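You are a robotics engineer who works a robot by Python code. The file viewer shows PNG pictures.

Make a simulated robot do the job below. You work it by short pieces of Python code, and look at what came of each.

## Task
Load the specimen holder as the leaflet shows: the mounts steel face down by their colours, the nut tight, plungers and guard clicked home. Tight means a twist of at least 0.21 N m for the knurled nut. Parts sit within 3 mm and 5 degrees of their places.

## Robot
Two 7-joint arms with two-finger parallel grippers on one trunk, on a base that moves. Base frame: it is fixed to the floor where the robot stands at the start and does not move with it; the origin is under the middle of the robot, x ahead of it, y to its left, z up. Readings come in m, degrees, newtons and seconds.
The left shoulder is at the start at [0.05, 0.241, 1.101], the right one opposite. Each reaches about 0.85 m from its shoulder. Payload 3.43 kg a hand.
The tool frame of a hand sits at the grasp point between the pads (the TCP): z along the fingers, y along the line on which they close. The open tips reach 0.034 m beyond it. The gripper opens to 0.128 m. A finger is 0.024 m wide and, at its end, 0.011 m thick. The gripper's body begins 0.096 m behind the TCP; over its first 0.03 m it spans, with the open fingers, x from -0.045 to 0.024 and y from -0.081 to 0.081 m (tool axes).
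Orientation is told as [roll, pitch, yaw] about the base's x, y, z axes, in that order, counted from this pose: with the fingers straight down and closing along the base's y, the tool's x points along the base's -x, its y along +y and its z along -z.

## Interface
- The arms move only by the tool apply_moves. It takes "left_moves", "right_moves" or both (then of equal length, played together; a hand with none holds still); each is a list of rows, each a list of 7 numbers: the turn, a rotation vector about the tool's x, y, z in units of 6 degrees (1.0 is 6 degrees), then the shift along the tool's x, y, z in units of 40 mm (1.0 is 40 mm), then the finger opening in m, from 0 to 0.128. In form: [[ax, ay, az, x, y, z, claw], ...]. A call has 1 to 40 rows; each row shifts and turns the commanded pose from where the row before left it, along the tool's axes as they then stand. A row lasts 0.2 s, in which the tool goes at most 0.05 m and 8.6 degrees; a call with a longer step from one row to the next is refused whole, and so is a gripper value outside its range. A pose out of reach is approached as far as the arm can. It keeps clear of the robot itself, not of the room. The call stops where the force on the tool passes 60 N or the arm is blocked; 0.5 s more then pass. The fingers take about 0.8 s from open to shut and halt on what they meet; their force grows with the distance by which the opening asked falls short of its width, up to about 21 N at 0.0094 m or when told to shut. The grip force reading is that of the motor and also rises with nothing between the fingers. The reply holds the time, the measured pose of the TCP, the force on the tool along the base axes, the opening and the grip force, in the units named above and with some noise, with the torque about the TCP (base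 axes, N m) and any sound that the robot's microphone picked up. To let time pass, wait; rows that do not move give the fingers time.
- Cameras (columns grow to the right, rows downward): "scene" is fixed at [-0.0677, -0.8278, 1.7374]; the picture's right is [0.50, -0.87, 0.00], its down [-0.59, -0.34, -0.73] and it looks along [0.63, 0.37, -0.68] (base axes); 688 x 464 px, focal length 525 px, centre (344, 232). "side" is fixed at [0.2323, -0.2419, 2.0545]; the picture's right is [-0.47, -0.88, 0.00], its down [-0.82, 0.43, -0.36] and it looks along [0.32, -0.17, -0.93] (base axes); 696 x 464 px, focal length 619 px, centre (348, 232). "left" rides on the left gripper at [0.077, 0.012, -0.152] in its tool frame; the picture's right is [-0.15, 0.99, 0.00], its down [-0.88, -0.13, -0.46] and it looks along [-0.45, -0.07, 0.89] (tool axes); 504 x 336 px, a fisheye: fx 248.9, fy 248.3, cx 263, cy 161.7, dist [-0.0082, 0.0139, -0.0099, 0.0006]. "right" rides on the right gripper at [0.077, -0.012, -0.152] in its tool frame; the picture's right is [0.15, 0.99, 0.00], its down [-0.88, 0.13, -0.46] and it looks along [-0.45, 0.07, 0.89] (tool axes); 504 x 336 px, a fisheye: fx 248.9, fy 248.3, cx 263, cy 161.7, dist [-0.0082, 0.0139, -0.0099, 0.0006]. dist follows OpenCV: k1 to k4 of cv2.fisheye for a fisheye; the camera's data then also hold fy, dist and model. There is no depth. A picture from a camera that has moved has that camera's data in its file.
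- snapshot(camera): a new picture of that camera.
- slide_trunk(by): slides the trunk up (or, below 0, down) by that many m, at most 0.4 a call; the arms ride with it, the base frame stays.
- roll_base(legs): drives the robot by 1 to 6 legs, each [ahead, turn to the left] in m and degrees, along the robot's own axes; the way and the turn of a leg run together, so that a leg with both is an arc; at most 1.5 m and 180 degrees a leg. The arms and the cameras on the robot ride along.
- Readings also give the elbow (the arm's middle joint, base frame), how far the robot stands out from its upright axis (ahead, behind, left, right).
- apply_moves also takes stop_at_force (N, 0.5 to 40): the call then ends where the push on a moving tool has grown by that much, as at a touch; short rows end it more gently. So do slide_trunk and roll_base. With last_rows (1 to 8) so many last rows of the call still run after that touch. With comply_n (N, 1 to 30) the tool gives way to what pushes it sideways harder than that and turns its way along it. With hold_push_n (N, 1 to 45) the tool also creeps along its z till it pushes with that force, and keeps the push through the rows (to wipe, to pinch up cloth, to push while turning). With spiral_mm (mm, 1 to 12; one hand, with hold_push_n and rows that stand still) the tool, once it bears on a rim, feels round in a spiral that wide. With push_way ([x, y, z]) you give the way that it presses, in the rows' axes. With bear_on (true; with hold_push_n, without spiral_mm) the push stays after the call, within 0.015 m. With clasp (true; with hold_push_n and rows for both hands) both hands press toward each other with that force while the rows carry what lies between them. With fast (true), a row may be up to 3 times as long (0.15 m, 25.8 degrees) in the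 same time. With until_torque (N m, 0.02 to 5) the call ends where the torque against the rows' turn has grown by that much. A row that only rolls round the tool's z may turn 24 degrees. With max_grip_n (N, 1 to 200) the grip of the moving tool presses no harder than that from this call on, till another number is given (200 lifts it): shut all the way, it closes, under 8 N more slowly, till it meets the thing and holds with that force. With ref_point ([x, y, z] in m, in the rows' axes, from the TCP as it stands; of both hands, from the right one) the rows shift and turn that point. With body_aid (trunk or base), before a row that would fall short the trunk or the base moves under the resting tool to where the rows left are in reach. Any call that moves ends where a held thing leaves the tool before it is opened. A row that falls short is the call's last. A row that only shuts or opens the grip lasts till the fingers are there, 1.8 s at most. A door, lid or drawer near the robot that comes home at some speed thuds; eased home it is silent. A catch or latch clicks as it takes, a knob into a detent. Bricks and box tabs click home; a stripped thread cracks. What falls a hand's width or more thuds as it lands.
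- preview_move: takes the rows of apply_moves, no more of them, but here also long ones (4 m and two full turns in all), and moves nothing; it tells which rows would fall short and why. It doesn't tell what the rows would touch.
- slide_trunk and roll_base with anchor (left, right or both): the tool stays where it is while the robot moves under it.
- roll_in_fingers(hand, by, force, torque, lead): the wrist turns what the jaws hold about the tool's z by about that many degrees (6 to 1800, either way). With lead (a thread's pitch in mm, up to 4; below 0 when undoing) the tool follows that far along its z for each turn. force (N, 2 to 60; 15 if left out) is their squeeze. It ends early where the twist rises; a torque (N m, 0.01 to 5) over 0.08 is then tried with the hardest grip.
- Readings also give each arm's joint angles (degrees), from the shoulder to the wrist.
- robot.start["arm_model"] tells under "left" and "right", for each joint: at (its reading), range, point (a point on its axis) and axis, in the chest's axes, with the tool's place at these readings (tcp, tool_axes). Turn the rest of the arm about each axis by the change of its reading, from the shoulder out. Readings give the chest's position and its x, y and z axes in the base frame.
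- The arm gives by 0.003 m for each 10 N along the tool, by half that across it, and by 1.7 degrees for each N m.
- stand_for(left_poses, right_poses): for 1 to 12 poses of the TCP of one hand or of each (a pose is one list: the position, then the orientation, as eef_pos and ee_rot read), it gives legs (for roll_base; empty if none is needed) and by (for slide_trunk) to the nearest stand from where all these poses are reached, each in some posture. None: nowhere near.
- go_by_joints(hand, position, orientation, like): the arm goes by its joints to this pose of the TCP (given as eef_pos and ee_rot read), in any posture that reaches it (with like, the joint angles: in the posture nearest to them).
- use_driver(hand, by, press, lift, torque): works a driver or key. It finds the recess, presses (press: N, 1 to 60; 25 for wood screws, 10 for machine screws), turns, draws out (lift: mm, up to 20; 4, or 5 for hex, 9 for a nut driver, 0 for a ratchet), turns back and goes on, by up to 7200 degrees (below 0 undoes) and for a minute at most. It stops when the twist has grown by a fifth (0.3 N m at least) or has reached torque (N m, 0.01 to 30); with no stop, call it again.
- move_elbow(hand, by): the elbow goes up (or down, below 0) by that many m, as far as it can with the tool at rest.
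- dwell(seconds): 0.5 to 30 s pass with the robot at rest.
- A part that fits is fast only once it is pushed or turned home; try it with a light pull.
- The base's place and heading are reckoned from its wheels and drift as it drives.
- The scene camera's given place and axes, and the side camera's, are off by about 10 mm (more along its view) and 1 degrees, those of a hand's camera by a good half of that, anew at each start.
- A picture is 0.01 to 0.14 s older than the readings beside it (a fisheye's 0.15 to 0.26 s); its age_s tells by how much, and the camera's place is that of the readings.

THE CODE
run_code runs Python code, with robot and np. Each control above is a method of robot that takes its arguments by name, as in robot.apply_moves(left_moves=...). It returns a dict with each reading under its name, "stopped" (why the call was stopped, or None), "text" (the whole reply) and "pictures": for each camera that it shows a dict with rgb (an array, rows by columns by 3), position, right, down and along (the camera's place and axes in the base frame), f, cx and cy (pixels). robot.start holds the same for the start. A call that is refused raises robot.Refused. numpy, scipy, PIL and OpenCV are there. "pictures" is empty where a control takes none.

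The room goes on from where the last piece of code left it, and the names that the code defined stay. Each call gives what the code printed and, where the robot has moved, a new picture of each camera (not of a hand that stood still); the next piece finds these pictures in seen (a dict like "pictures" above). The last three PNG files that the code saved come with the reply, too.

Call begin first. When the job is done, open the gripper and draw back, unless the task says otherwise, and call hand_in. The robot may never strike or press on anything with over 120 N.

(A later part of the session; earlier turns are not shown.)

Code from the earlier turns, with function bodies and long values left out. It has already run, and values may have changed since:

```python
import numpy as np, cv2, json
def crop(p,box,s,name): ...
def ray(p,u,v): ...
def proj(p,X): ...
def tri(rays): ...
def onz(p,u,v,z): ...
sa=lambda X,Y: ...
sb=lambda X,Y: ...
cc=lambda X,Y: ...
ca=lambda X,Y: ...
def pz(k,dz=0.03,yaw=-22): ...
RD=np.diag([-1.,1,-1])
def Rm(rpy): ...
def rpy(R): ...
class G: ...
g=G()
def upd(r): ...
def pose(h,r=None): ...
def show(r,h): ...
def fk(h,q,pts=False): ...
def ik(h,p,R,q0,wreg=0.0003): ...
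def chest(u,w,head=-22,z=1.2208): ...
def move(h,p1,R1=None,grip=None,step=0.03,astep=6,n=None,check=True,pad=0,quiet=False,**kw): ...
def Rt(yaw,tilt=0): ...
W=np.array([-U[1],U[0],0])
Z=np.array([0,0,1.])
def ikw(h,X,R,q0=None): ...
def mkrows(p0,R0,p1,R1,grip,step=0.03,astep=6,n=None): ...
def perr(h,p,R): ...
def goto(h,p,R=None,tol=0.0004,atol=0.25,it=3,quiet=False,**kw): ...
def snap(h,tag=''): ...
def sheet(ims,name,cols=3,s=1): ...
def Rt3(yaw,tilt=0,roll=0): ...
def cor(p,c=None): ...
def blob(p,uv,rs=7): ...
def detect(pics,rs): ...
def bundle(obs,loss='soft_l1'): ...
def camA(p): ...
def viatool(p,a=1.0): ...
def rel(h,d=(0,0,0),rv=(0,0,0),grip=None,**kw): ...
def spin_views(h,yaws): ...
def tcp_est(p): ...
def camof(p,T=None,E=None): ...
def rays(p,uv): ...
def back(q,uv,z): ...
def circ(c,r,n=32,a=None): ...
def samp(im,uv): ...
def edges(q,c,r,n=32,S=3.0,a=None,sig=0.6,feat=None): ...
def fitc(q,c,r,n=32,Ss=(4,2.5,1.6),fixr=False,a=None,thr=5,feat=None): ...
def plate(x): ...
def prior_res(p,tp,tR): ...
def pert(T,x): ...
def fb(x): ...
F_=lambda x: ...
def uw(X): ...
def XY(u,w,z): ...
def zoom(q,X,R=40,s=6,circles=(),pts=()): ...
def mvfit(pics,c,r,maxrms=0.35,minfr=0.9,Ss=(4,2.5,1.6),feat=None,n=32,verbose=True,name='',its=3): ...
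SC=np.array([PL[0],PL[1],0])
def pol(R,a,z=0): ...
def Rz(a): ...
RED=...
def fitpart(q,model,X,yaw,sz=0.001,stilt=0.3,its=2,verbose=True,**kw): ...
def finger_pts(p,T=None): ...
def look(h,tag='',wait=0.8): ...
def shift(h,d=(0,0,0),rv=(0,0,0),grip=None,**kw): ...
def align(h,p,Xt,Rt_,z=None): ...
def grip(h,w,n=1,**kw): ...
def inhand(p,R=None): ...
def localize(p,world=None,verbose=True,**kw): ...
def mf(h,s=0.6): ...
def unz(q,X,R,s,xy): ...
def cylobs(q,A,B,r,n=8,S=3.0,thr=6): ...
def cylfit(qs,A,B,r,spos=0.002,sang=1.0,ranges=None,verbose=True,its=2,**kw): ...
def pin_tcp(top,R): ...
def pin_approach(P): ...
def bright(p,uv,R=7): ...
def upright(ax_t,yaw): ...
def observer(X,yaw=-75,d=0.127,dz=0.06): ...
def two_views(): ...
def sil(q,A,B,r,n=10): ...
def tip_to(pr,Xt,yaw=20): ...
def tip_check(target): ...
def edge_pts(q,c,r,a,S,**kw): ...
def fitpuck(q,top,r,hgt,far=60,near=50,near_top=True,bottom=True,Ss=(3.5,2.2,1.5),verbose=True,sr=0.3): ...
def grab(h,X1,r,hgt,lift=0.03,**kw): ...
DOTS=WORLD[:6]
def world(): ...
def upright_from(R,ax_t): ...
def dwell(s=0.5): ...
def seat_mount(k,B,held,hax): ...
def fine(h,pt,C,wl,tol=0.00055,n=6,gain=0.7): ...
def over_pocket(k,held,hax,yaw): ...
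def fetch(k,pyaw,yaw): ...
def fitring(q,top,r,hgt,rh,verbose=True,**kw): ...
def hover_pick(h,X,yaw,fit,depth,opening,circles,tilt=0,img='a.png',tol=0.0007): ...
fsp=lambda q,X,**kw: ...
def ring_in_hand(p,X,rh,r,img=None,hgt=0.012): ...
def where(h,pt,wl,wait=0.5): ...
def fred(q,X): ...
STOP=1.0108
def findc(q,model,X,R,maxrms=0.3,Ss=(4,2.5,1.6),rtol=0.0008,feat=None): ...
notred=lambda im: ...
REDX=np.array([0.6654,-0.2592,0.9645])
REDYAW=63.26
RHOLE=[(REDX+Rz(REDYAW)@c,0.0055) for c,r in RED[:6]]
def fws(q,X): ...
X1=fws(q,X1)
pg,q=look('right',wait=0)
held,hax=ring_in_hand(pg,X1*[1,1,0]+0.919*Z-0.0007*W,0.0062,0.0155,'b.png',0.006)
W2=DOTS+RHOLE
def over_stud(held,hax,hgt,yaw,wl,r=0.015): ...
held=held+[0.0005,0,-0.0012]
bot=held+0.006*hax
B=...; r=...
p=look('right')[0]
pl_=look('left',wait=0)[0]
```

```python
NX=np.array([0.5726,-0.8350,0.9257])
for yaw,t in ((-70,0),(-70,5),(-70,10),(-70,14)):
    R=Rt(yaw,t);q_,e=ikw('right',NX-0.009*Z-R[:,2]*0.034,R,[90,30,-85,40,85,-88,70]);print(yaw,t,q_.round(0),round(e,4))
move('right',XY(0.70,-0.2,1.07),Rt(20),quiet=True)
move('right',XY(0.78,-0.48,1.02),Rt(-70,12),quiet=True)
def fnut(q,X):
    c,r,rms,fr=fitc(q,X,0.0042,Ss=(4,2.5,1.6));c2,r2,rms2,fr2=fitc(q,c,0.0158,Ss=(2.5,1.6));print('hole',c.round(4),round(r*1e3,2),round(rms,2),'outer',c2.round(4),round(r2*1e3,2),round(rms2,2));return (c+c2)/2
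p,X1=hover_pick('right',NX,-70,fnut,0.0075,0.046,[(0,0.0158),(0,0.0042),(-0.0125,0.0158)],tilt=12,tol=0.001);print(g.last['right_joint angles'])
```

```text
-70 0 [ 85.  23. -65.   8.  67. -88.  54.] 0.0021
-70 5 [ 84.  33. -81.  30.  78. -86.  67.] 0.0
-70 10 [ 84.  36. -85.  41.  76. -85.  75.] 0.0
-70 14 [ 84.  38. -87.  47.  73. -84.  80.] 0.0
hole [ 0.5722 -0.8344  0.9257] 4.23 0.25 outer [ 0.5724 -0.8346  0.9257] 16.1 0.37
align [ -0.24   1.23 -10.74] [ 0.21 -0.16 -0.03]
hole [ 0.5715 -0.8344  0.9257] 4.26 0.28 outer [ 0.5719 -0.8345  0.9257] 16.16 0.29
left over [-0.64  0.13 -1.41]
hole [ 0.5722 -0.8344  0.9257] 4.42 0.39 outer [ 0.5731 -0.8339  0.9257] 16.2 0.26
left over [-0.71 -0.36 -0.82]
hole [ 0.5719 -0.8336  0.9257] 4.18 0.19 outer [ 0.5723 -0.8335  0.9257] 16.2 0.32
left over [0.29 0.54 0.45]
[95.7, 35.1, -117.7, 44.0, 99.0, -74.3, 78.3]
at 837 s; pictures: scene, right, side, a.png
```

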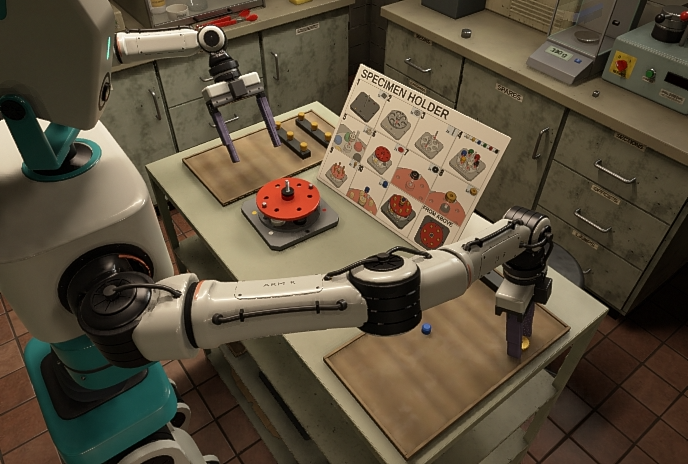

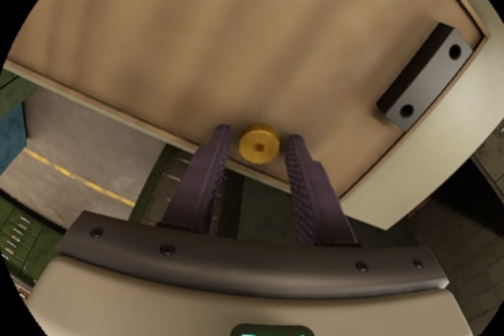

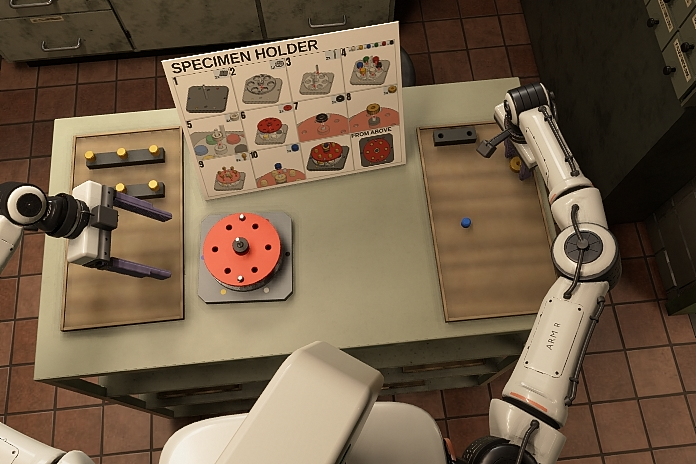

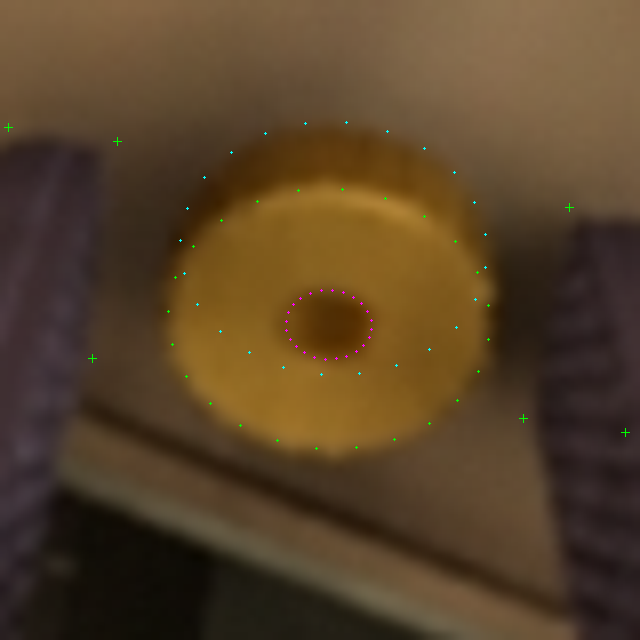

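```python
grip('right',0.0);print(mf('right'),g.last['right_grip_width'])
shift('right',(0,0,0.015),step=0.005);print(mf('right'))
N2=XY(0.76,-0.495,0.9257);d=(N2-X1)*[1,1,0]
shift('right',d,step=0.015);dwell(0.5)
shift('right',(0,0,-0.008),step=0.004);dwell(0.5)
r=shift('right',(0,0,-0.012),n=12,stop_at_force=3,quiet=False);print(mf('right'))
grip('right',0.046);shift('right',(0,0,0.04),step=0.01)
nv=[look('right','nut')[0]]
for y in (0,90):
    goto('right',N2*[1,1,0]+0.985*Z,Rt(y),it=1,quiet=True,grip=0.07);nv.append(look('right','nut')[0])
c,r_=mvfit(nv,N2,0.0042,name='nut hole',maxrms=0.5,Ss=(5,2.5,1.6));c2,r2=mvfit(nv,c,0.016,name='nut',maxrms=0.7)
N2=(c+c2)/2
p,X1=hover_pick('right',N2*[1,1,0]+0.9257*Z,90,fnut,0.0105,0.046,[(0,0.0158),(0,0.0042),(-0.0125,0.0158)],tol=0.0005);print(rpy(p['T'][1]))
```

```text
[ 0.06 -0.02  0.52] 0.031
[-0.01 -0.36 -0.64]
right t 846.6 p [0.4967, -0.7521, 0.9516] rot [-0.2, -12.2, -93.7] F [-0.4, 0.5, -0.2] M [-0.01, 0.02, -0.02] w 0.031 gf 21.0 | stop: stopped in row 10 (right hand): the force on the tool changed by as much as was asked; the commanded pose now lies on the row's line, as far along as the tool got
[-0.6  -0.07  0.31]
nut hole [ 0.496  -0.7592  0.9262] uw [ 0.7593 -0.4958  0.9262] r 4.33 views [0, 1, 2] e [0.2 0.4 0.2]
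nut [ 0.4958 -0.7592  0.9259] uw [ 0.7592 -0.4958  0.9259] r 15.63 views [0, 1, 2] e [0.1 0.4 0.3]
hole [ 0.4972 -0.7599  0.9257] 4.5 0.07 outer [ 0.497  -0.7599  0.9257] 15.6 0.24
align [  0.56   0.59 -14.86] [-0.09 -0.14 -0.2 ]
hole [ 0.4973 -0.7588  0.9257] 4.5 0.08 outer [ 0.4972 -0.7587  0.9257] 15.7 0.16
left over [-0.47  0.32 -2.07]
hole [ 0.4965 -0.7591  0.9257] 4.48 0.07 outer [ 0.4965 -0.759   0.9257] 15.63 0.23
left over [ 0.64 -0.08  0.37]
hole [ 0.4965 -0.7591  0.9257] 4.5 0.07 outer [ 0.4964 -0.7591  0.9257] 15.7 0.21
left over [ 0.46 -0.21  0.31]
hole [ 0.4958 -0.7586  0.9257] 4.52 0.09 outer [ 0.4957 -0.7585  0.9257] 15.65 0.21
left over [-0.32 -0.47 -0.07]
hole [ 0.4967 -0.7598  0.9257] 4.51 0.07 outer [ 0.4965 -0.7597  0.9257] 15.74 0.22
left over [ 0.51 -0.08  0.08]
[-0.19390392  0.26797052 66.573175  ]
at 869 s; pictures: scene, right, side, a.png
```

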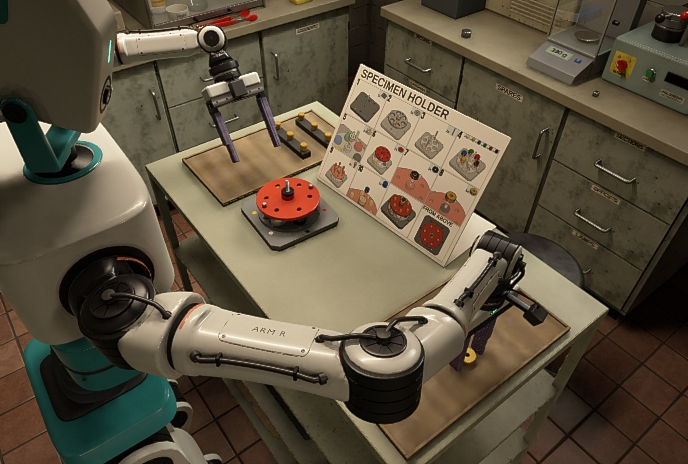

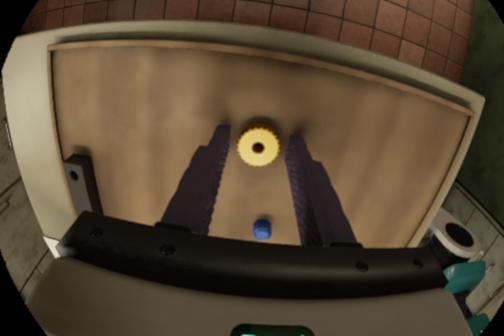

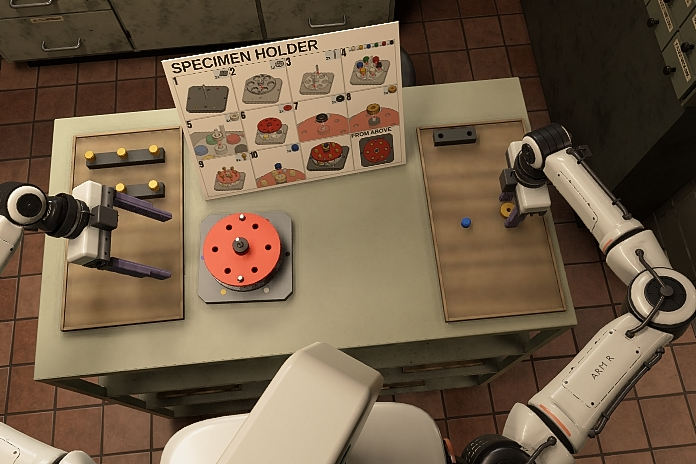

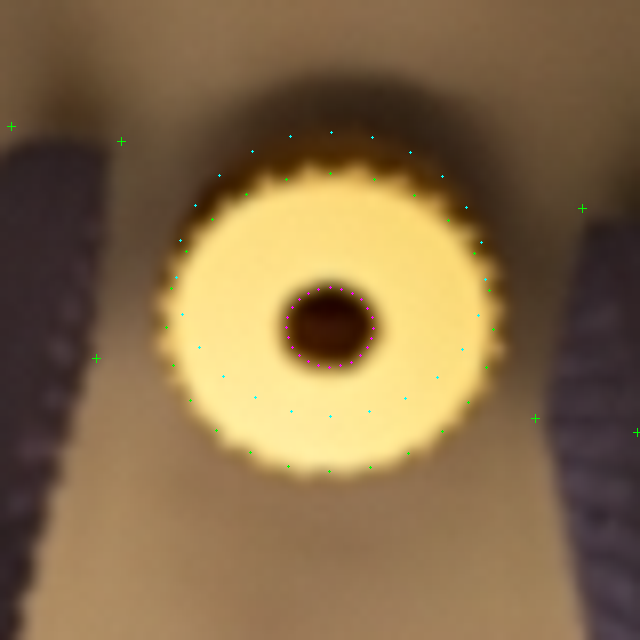

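```python
grip('right',0.0);print(mf('right'),g.last['right_grip_width'])
pg,q=look('right',wait=0);held,hax=ring_in_hand(pg,X1*[1,1,0]+0.926*Z,0.0045,0.0157,'b.png',0.013);print(hax)
shift('right',(0,0,0.03),step=0.006);print(mf('right'),g.last['right_grip_width']);shift('right',(0,0,0.085))
STOP=1.0118
p,B=over_stud(held,hax,0.013,87,W2,0.0158);print(rpy(p['T'][1]))
```

```text
[-0.01  0.36 -0.09] 0.031
puck [ 0.4962 -0.7598  0.926 ] r 15.72 groups [(15, 0.03), (13, 0.08)]
bore [ 0.4963 -0.7598  0.926 ] 4.53 0.08 1.0
held [-0.     -0.0002  0.0231]
[-0.0047025   0.00345197  0.99998299]
[-0.19 -0.57 -0.95] 0.031
loc [ 0.6634 -0.2563  1.071 ] [-0.22  0.24 63.14] d mm [-0.17 -0.37 -0.47] n [4, 8, 9, 10, 11] px 0.1
align [  1.69  -3.2  -18.11] [-0.02  0.03  0.16]
loc [ 0.6651 -0.2619  1.0517] [-0.07  0.32 63.46] d mm [-1.06 -0.14 -0.07] n [4, 5, 8, 9, 10] px 0.16
point [ 0.6652 -0.262   1.0156] off [ 0.12  2.33 -0.  ]
point [ 0.6654 -0.2606  1.0166] off [-0.07  0.89 -0.  ]
point [ 0.6654 -0.2605  1.0166] off [-0.07  0.82 -0.  ]
point [ 0.6658 -0.2591  1.0163] off [-0.48 -0.6  -0.  ]
point [ 0.6658 -0.2591  1.0163] off [-0.51 -0.63 -0.  ]
point [ 0.6658 -0.259   1.0163] off [-0.5  -0.64 -0.  ]
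loc [ 0.7219 -0.1264  1.0402] [  -0.5   -35.11 -113.5 ] d mm [-0.34  0.04  0.24] n [0, 1, 2] px 0.08
[-0.09188102  0.32207397 63.48330659]
at 888 s; pictures: scene, right, side, b.png, a.png
```

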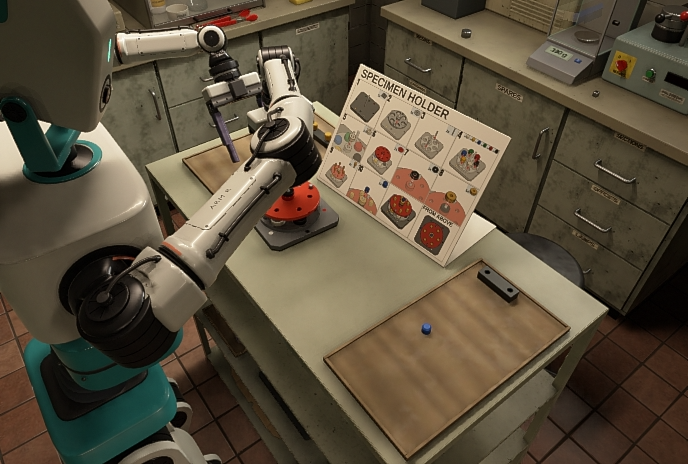

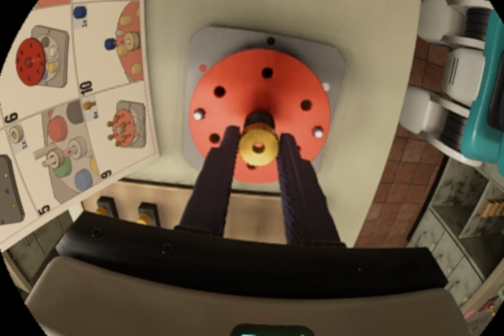

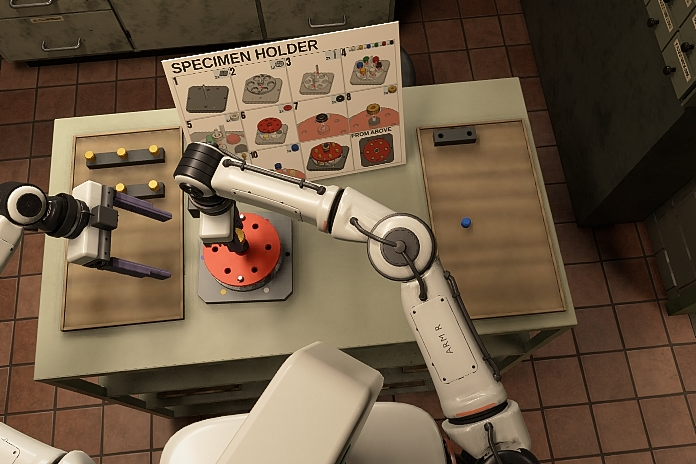

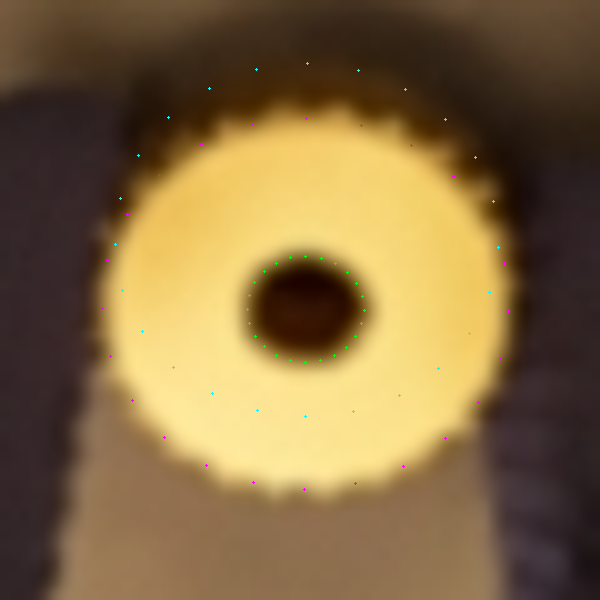

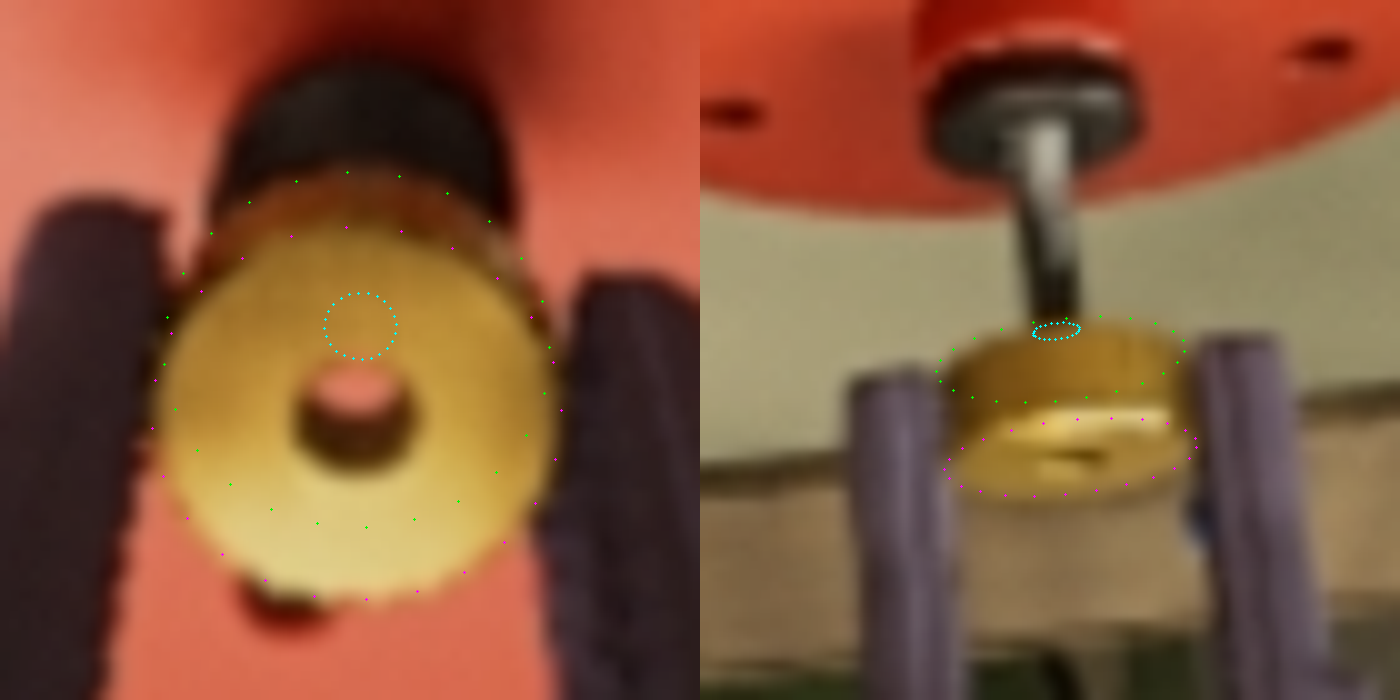

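```python
bot=held+0.013*hax
shift('right',(0,0,-0.003),check=False)
p,B=fine('right',bot,SC,W2,tol=0.00045,gain=0.6)
r=shift('right',(0,0,-0.016),n=20,stop_at_force=3);print(r['stopped']);p,B=where('right',bot,W2);print(rpy(p['T'][1]),g.last['right_moment'],g.last['right_joint angles'])
pl_=look('left',wait=0)[0];localize(pl_,W2)
sheet([zoom(camof(x),B,35,10,circles=[(B,0.0158),(B+0.013*Z,0.0158),(SC+STOP*Z,0.003)]) for x in (p,pl_)],'a.png',2)
```

```text
loc [ 0.665  -0.2595  1.0491] [-2.000e-02  3.600e-01  6.348e+01] d mm [-0.22  0.22  0.06] n [4, 8, 9, 10, 11] px 0.14
point [ 0.6651 -0.2596  1.013 ] off [ 0.21 -0.05 -0.  ]
None
point [ 0.6655 -0.26    0.9963] off axis [ 0.18 -0.34] F [0.18, -0.1, -0.78]
[-3.31251759e-02  3.13816318e-01  6.34751153e+01] [0.0, 0.01, -0.02] [103.2, -13.4, -102.3, 54.5, 109.3, -85.5, -21.5]
loc [ 0.7219 -0.1265  1.0402] [  -0.5   -35.11 -113.5 ] d mm [-0.31  0.01  0.19] n [0, 1, 2] px 0.06
at 894 s; pictures: scene, right, side, a.png
```

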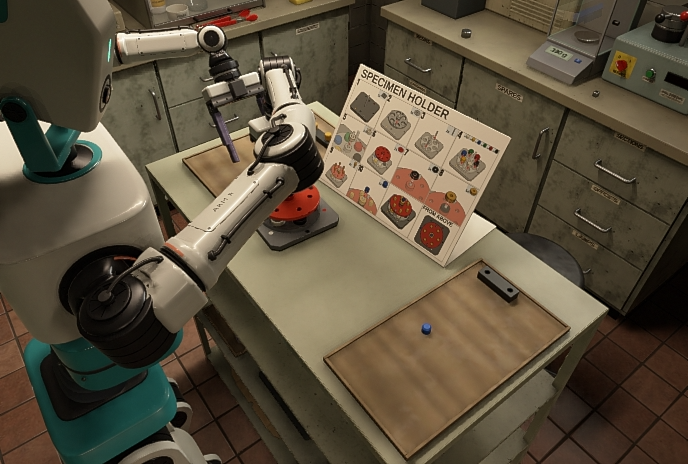

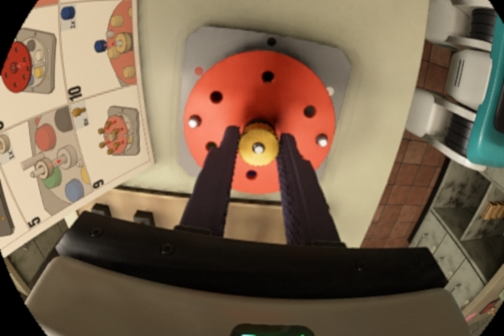

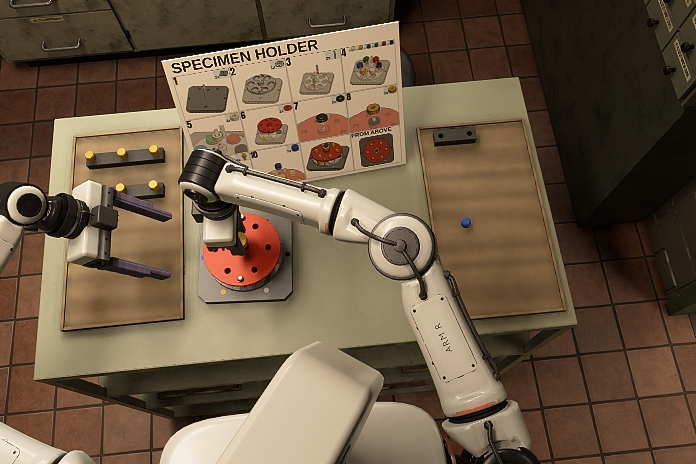

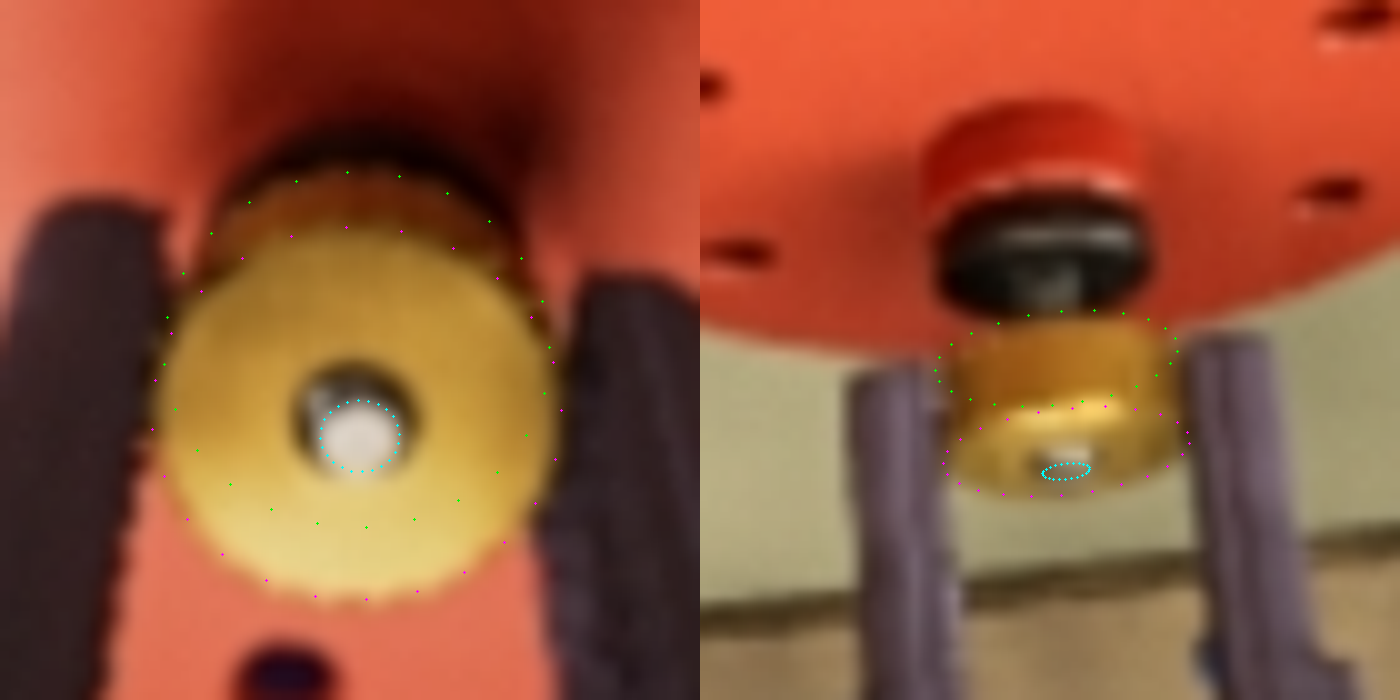

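```python
r=shift('right',(0,0,-0.014),n=20,stop_at_force=3);print(r['text'].splitlines()[-3:]);p,B=where('right',bot,W2);print(rpy(p['T'][1]),g.last['right_moment'],g.last['right_joint angles'])
pl_=look('left',wait=0)[0];localize(pl_,W2)
sheet([zoom(camof(x),B,35,10,circles=[(B,0.0158),(B+0.013*Z,0.0158),(SC+STOP*Z,0.003)]) for x in (p,pl_)],'a.png',2)
```

```text
['chest axes: [[0.9157, -0.4019, 0.0], [0.4019, 0.9157, 0.0], [0.0, 0.0, 1.0]]', 'stops so far: 1', "stopped in row 12 (right hand): the force on the tool changed by as much as was asked; the commanded pose now lies on the row's line, as far along as the tool got"]
point [ 0.6654 -0.2595  0.989 ] off axis [0.12 0.15] F [-0.09, 0.16, -0.6]
[-0.14592365  0.26882935 63.4666619 ] [-0.03, -0.05, -0.01] [102.5, -13.4, -102.6, 54.9, 108.6, -84.8, -21.2]
loc [ 0.7217 -0.1266  1.0402] [  -0.49  -35.11 -113.51] d mm [-0.37 -0.09  0.17] n [0, 1, 2] px 0.07
at 898 s; pictures: scene, right, side, a.png
```

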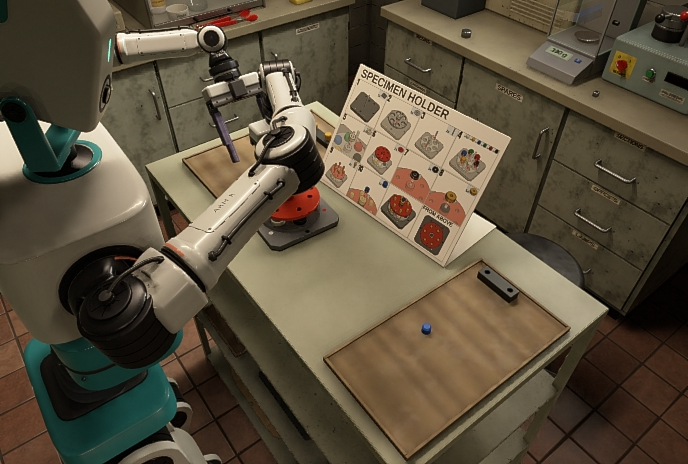

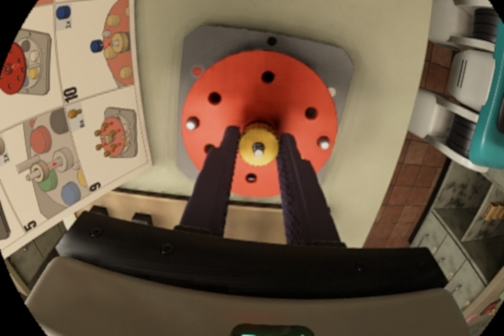

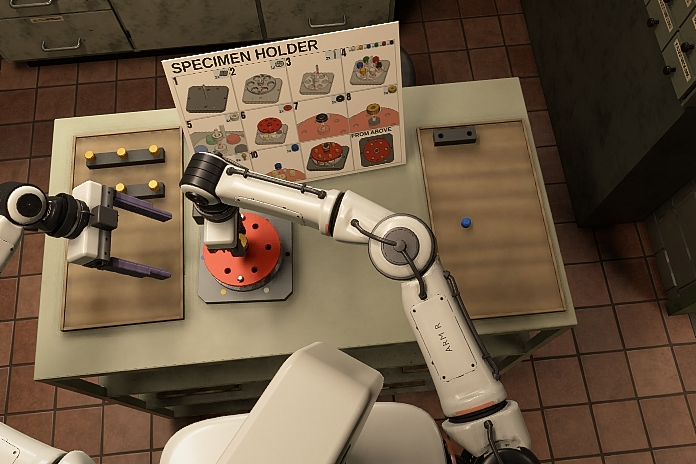

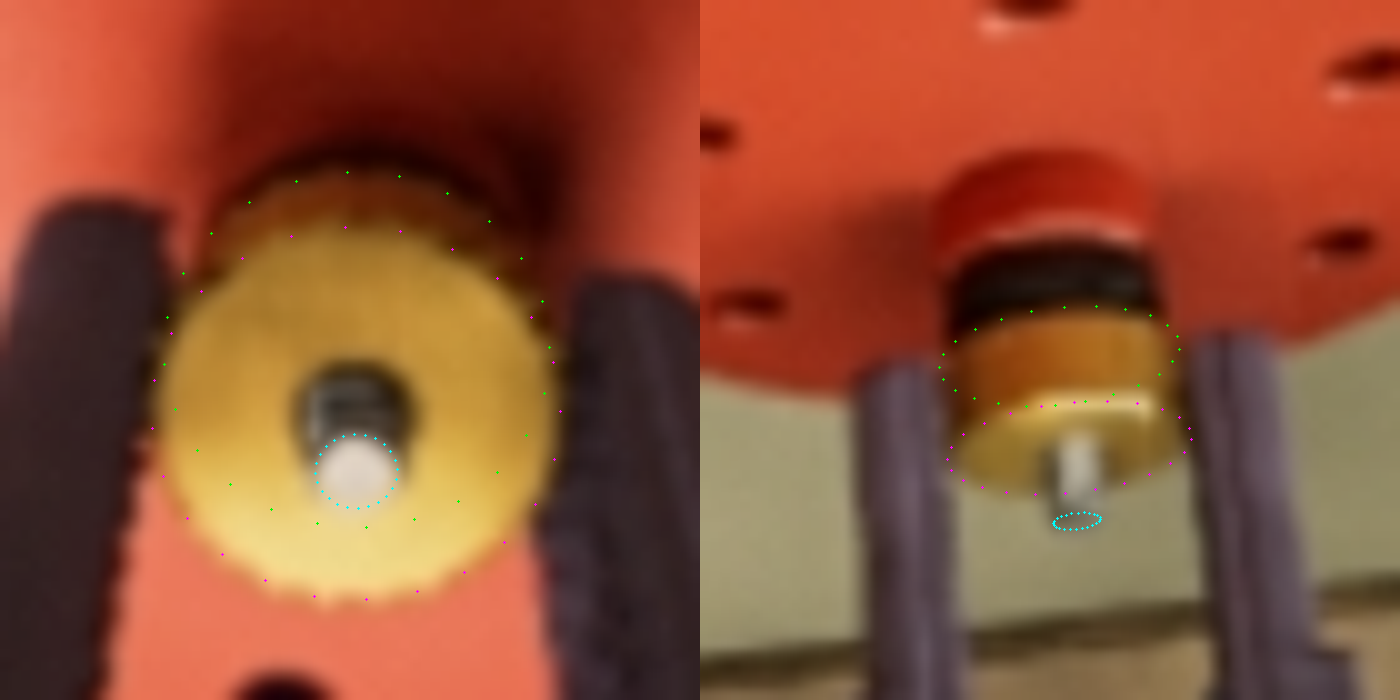

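```python
rows=[[0,0,0,0,0,0,0.0]]*2+[[0,0,1.25,0,0,0,0.0]]*20
r=upd(robot.apply_moves(right_moves=rows,hold_push_n=4,until_torque=0.15));print(r['text'])
p,B=where('right',bot,W2);print(rpy(p['T'][1]),g.last['right_moment'])
```

```text
clock: 902.5
left_eef_pos: [0.723, -0.1267, 1.0403]
left_ee_rot: [-0.5, -35.1, -113.5]
left_contact_force: [0.5, 0.7, -0.7]
left_moment: [0.01, -0.05, -0.02]
left_grip_width: 0.1001
left_gripper_force: 0.0
left_joint angles: [90.4, 64.2, -88.7, 90.8, 122.3, -76.8, -66.7]
left_elbow: [0.5729, 0.2185, 1.2254]
right_eef_pos: [0.6655, -0.2594, 1.0257]
right_ee_rot: [0.0, -0.1, -86.4]
right_contact_force: [3.1, 2.8, 3.3]
right_moment: [0.01, 0.0, 0.03]
right_grip_width: 0.031
right_gripper_force: 21.1
right_joint angles: [103.9, -13.5, -105.1, 55.3, 111.5, -83.2, 128.4]
right_elbow: [0.4287, -0.4468, 1.2873]
right joints allow a turn about the tool's z of: [40.0, -300.0]
trunk travel left (down, up): [-0.394, 0.007]
robot x, y, heading: [0.1787, -0.1722, -23.7]
stands out: [0.549, 0.28, 0.572, 0.302]
chest position: [0.1798, -0.1706, 1.2232]
chest axes: [[0.9157, -0.4018, 0.0], [0.4018, 0.9157, -0.0003], [0.0002, 0.0003, 1.0]]
stops so far: 1
point [ 0.6653 -0.2596  0.9889] off axis [0.05 0.11] F [3.86, 1.44, 3.71]
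[ 7.47498976e-02 -1.69016481e-01 -8.65021222e+01] [0.03, -0.02, -0.01]
at 903 s; pictures: scene, right, side
```

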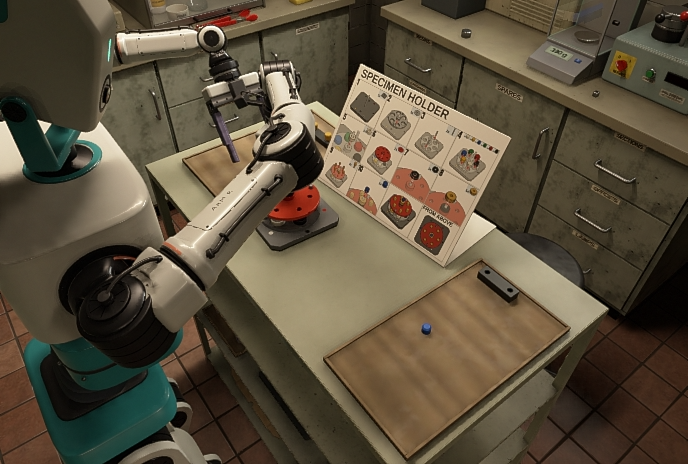

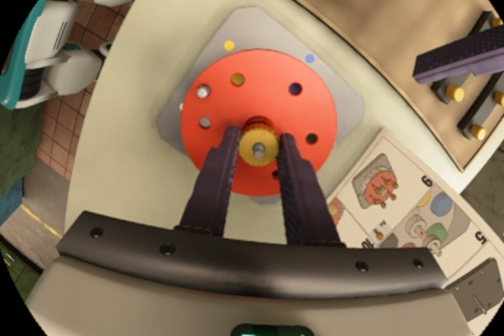

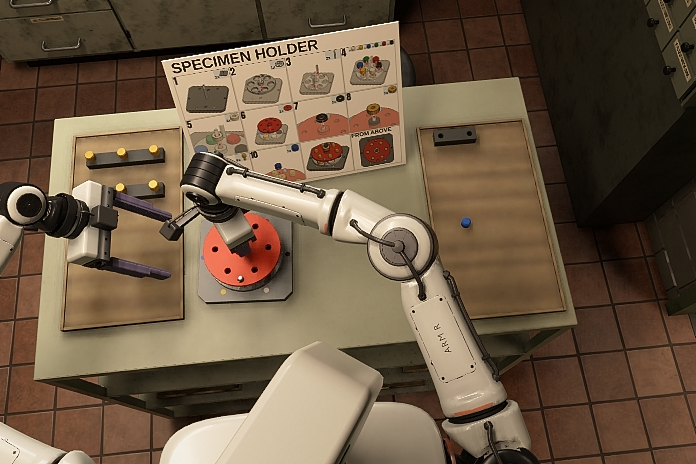

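```python
shift('left',0.02*W)
def nut_z(img='a.png'):
    p,q=look('right');localize(p,W2,verbose=False);q=camof(p);pl_=look('left',wait=0)[0];localize(pl_,W2,verbose=False)
    best=[]
    for z in np.arange(0.995,1.0035,0.00025):
        E,m=edges(q,SC+z*Z,0.0157,48,2.5);v=SC-q['position'];a=np.linspace(0,2*np.pi,48,endpoint=False);sel=(np.abs(np.cos(a-np.arctan2(v[1],v[0])))>0.75)&(m>5)
        X=back(q,E[sel],z);best.append((np.mean(np.minimum(np.abs(np.linalg.norm(X[:,:2]-SC[:2],axis=1)-0.0157),0.0008)),z))
    z=min(best)[1];print('nut top about',round(z,4),'tcp',p['T'][0].round(4),rpy(p['T'][1]).round(2))
    sheet([zoom(camof(x),SC+0.992*Z,35,10,circles=[(SC+z*Z,0.0158),(SC+(z-0.013)*Z,0.0158),(SC+STOP*Z,0.003)]) for x in (p,pl_)],img,2)
    return z,p
def spin(deg,w,step=15,**kw):
    n=int(np.ceil(abs(deg)/step));g.grip['right']=w
    return upd(robot.apply_moves(right_moves=[[0,0,deg/n/6,0,0,0,w]]*n,**kw))
shift('right',(0.0005,0.0003,0.0008),check=False);print(mf('right'))
grip('right',0.044);z,p=nut_z('b.png')
r=spin(-270,0.044);print(r['right_joint angles'],r['stopped'])
def centre(ztop,depth=0.0105):
    p,q=look('right');localize(p,W2,verbose=False);R=Rz(rpy(p['T'][1])[2])@RD;t=SC+(ztop-depth+0.034)*Z;align('right',p,t,R,z=t[2])
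    return fine('right',np.array([0,0,0.03]),SC,W2,tol=0.00045,gain=0.6,n=4)
p,B=centre(z)
grip('right',0.0);print(mf('right'),g.last['right_grip_width'])
r=upd(robot.apply_moves(right_moves=[[0,0,0,0,0,0,0.0]]*2+[[0,0,1.25,0,0,0,0.0]]*36,hold_push_n=4,until_torque=0.15));show(r,'right');print(r['text'].splitlines()[-2:]);print(mf('right'))
z,p=nut_z()
```

```text
[-0.24 -0.06  0.43]
nut top about 1.0022 tcp [ 0.665  -0.2583  1.0238] [ -0.13  -0.34 -86.61]
[96.6, -13.0, -92.4, 54.5, 97.2, -91.1, -139.8] None
align [ 0.25 -0.9   1.14] [ 0.53 -0.14 -0.  ]
loc [ 0.6648 -0.2597  1.0258] [-1.3000e-01  1.2000e-01 -1.7673e+02] d mm [ 0.45  0.25 -0.41] n [0, 1, 6, 10, 11] px 0.13
point [ 0.6649 -0.2596  0.9958] off [ 0.39 -0.11 -0.  ]
[-0.47  0.11  0.05] 0.031
right t 921.6 p [0.6647, -0.2596, 1.0248] rot [0.1, 0.3, -86.3] F [0.7, -2.1, 2.7] M [-0.09, -0.05, 0.02] w 0.031 gf 21.3 | stop: None
['chest axes: [[0.9157, -0.4019, 0.0002], [0.4019, 0.9157, 0.0001], [-0.0002, 0.0, 1.0]]', 'stops so far: 1']
[ 0.28 -1.11  3.85]
nut top about 1.001 tcp [ 0.6654 -0.2599  1.0243] [  0.24   0.35 -86.45]
at 923 s; pictures: scene, left, side, b.png, a.png
```

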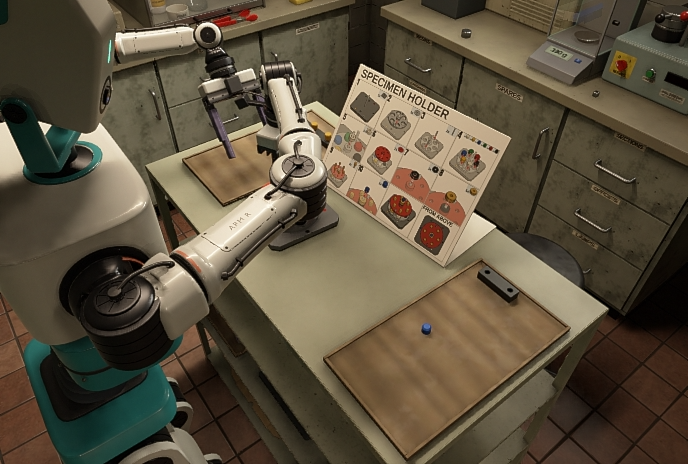

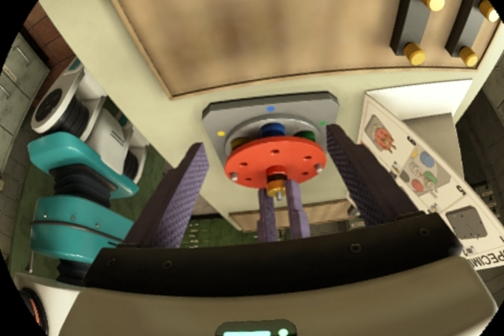

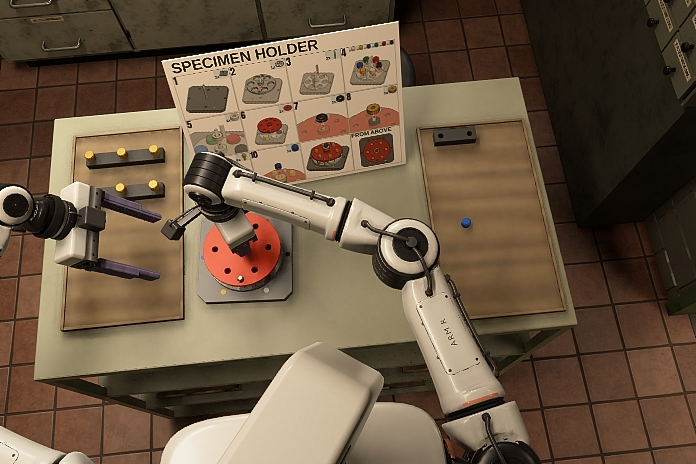

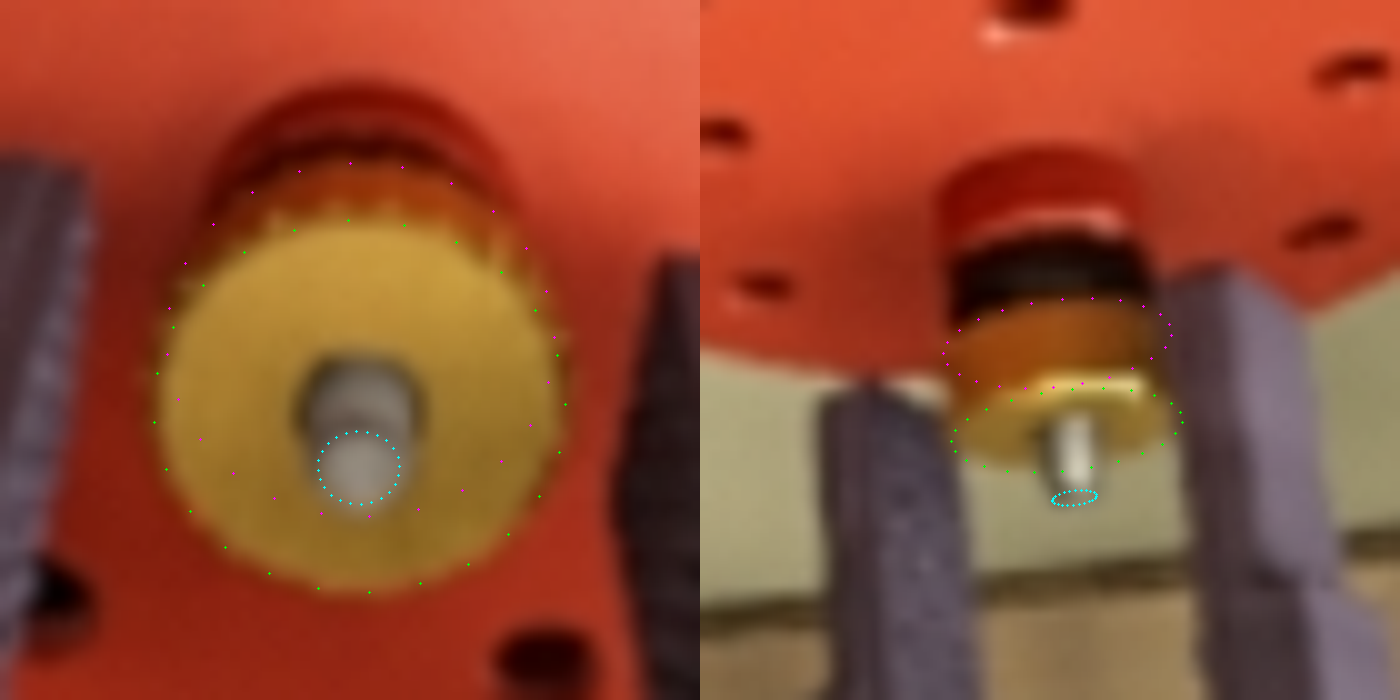

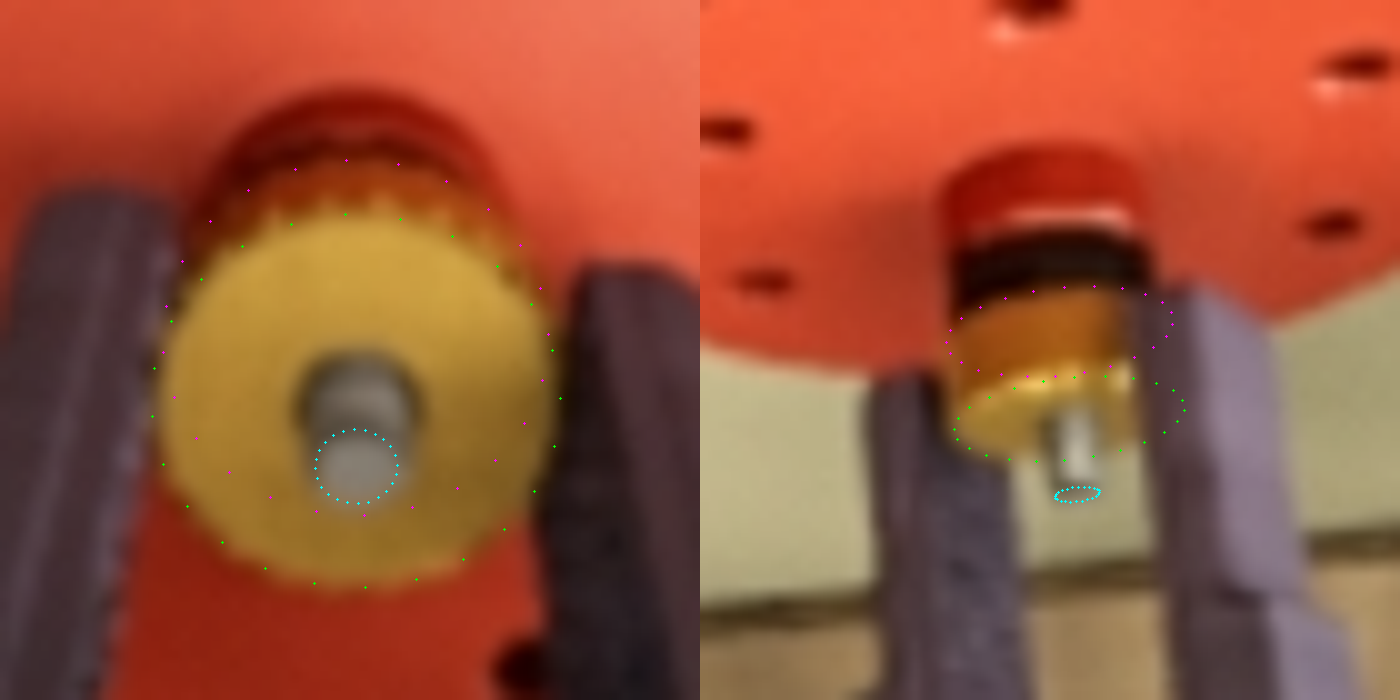

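```python
def stroke(z,deg=270,tq=0.12,push=3):
    shift('right',(0,0,0.0008),check=False)
    grip('right',0.044)
    q7=g.last['right_joint angles'][6];r=spin(-138-q7,0.044)
    p,B=centre(z)
    grip('right',0.0);print('grip',mf('right'),g.last['right_grip_width'])
    y0=g.last['right_joint angles'][6]
    r=upd(robot.apply_moves(right_moves=[[0,0,0,0,0,0,0.0]]*2+[[0,0,deg/36/6,0,0,0,0.0]]*36,hold_push_n=push,until_torque=tq));show(r,'right')
    print('turned',round(r['right_joint angles'][6]-y0),[l for l in r['text'].splitlines() if 'sound' in l or 'heard' in l]);print(mf('right'),g.last['right_moment'])
    z,p=nut_z();return z,r
for i in range(5):
    z,r=stroke(z)
    if r['stopped']: break
```

```text
align [ 0.29 -0.32  1.66] [-0.14 -0.05  0.  ]
loc [ 0.6655 -0.2603  1.025 ] [-1.4000e-01 -9.0000e-02 -1.7809e+02] d mm [ 0.61 -0.58  0.1 ] n [0, 1, 10, 11] px 0.09
point [ 0.6654 -0.2602  0.995 ] off [-0.14  0.54 -0.  ]
point [ 0.6654 -0.2602  0.9948] off [-0.12  0.47 -0.  ]
point [ 0.6649 -0.2593  0.995 ] off [ 0.42 -0.35 -0.  ]
point [ 0.6649 -0.2594  0.995 ] off [ 0.42 -0.32 -0.  ]
grip [-0.08  0.02  0.07] 0.0307
right t 943.3 p [0.6644, -0.2584, 1.0233] rot [0.2, 0.1, -88.0] F [2.0, -1.6, 1.0] M [0.0, -0.07, 0.02] w 0.0307 gf 21.3 | stop: None
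turned 268 []
[ 1.89 -1.5   0.71] [0.01, -0.05, -0.01]
nut top about 1.0005 tcp [ 0.6653 -0.26    1.0238] [ 2.2e-01 -4.0e-02 -8.8e+01]
align [-0.03 -0.2   0.96] [ 0.01 -0.04 -0.  ]
loc [ 0.6654 -0.2597  1.025 ] [-1.0000e-02 -3.0000e-02 -1.7924e+02] d mm [ 0.37 -0.04 -0.24] n [0, 1, 6, 11] px 0.11
point [ 0.6654 -0.2597  0.995 ] off [-0.14  0.04 -0.  ]
grip [-0.08 -0.21  0.27] 0.0312
right t 962.4 p [0.6669, -0.2591, 1.0237] rot [0.1, 0.1, -89.2] F [1.0, -0.2, 2.4] M [-0.05, -0.01, 0.01] w 0.0311 gf 21.3 | stop: None
turned 265 []
[ 0.66 -0.74  3.24] [-0.02, 0.01, 0.0]
nut top about 0.9995 tcp [ 0.6655 -0.2596  1.0236] [-2.00e-02  7.00e-02 -8.95e+01]
align [-0.32 -0.32  0.66] [0.1  0.01 0.  ]
loc [ 0.665  -0.2596  1.023 ] [1.0000e-01 6.0000e-02 1.7766e+02] d mm [ 1.05 -0.7  -0.49] n [0, 8, 10, 11] px 0.07
point [ 0.6651 -0.2596  0.993 ] off [ 0.23 -0.06 -0.  ]
grip [ 0.03 -0.4   0.  ] 0.0308
right t 981.0 p [0.6658, -0.2608, 1.0222] rot [0.4, 0.3, -92.1] F [-0.1, 0.0, 3.0] M [-0.01, 0.04, 0.03] w 0.0308 gf 21.5 | stop: None
turned 265 []
[ 0.33 -0.37  2.99] [0.0, 0.04, 0.01]
nut top about 0.9987 tcp [ 0.6652 -0.26    1.0218] [  0.36   0.4  -92.22]
align [ 0.02 -0.14  0.4 ] [-0.08 -0.03  0.  ]
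loc [ 0.6652 -0.2596  1.0218] [-8.0000e-02 -4.0000e-02  1.7793e+02] d mm [ 0.29 -0.9  -0.64] n [0, 5, 6, 8, 10, 11] px 0.09
point [ 0.6652 -0.2595  0.9918] off [ 0.14 -0.15 -0.  ]
grip [-0.29 -0.45  0.09] 0.0307
right t 998.3 p [0.6656, -0.2586, 1.0216] rot [0.0, 0.0, 42.6] F [0.5, -0.5, 0.7] M [0.04, 0.05, -0.08] w 0.0307 gf 21.0 | stop: stopped in row 21 (right hand): the torque grew by the amount asked; the commanded pose is now the measured one
turned 134 []
[ 0.4  -0.79  0.04] [0.01, -0.01, -0.06]
nut top about 0.9977 tcp [ 0.6653 -0.2595  1.0211] [-0.000e+00  1.000e-02  4.293e+01]
at 1000 s; pictures: scene, right, side, a.png
```

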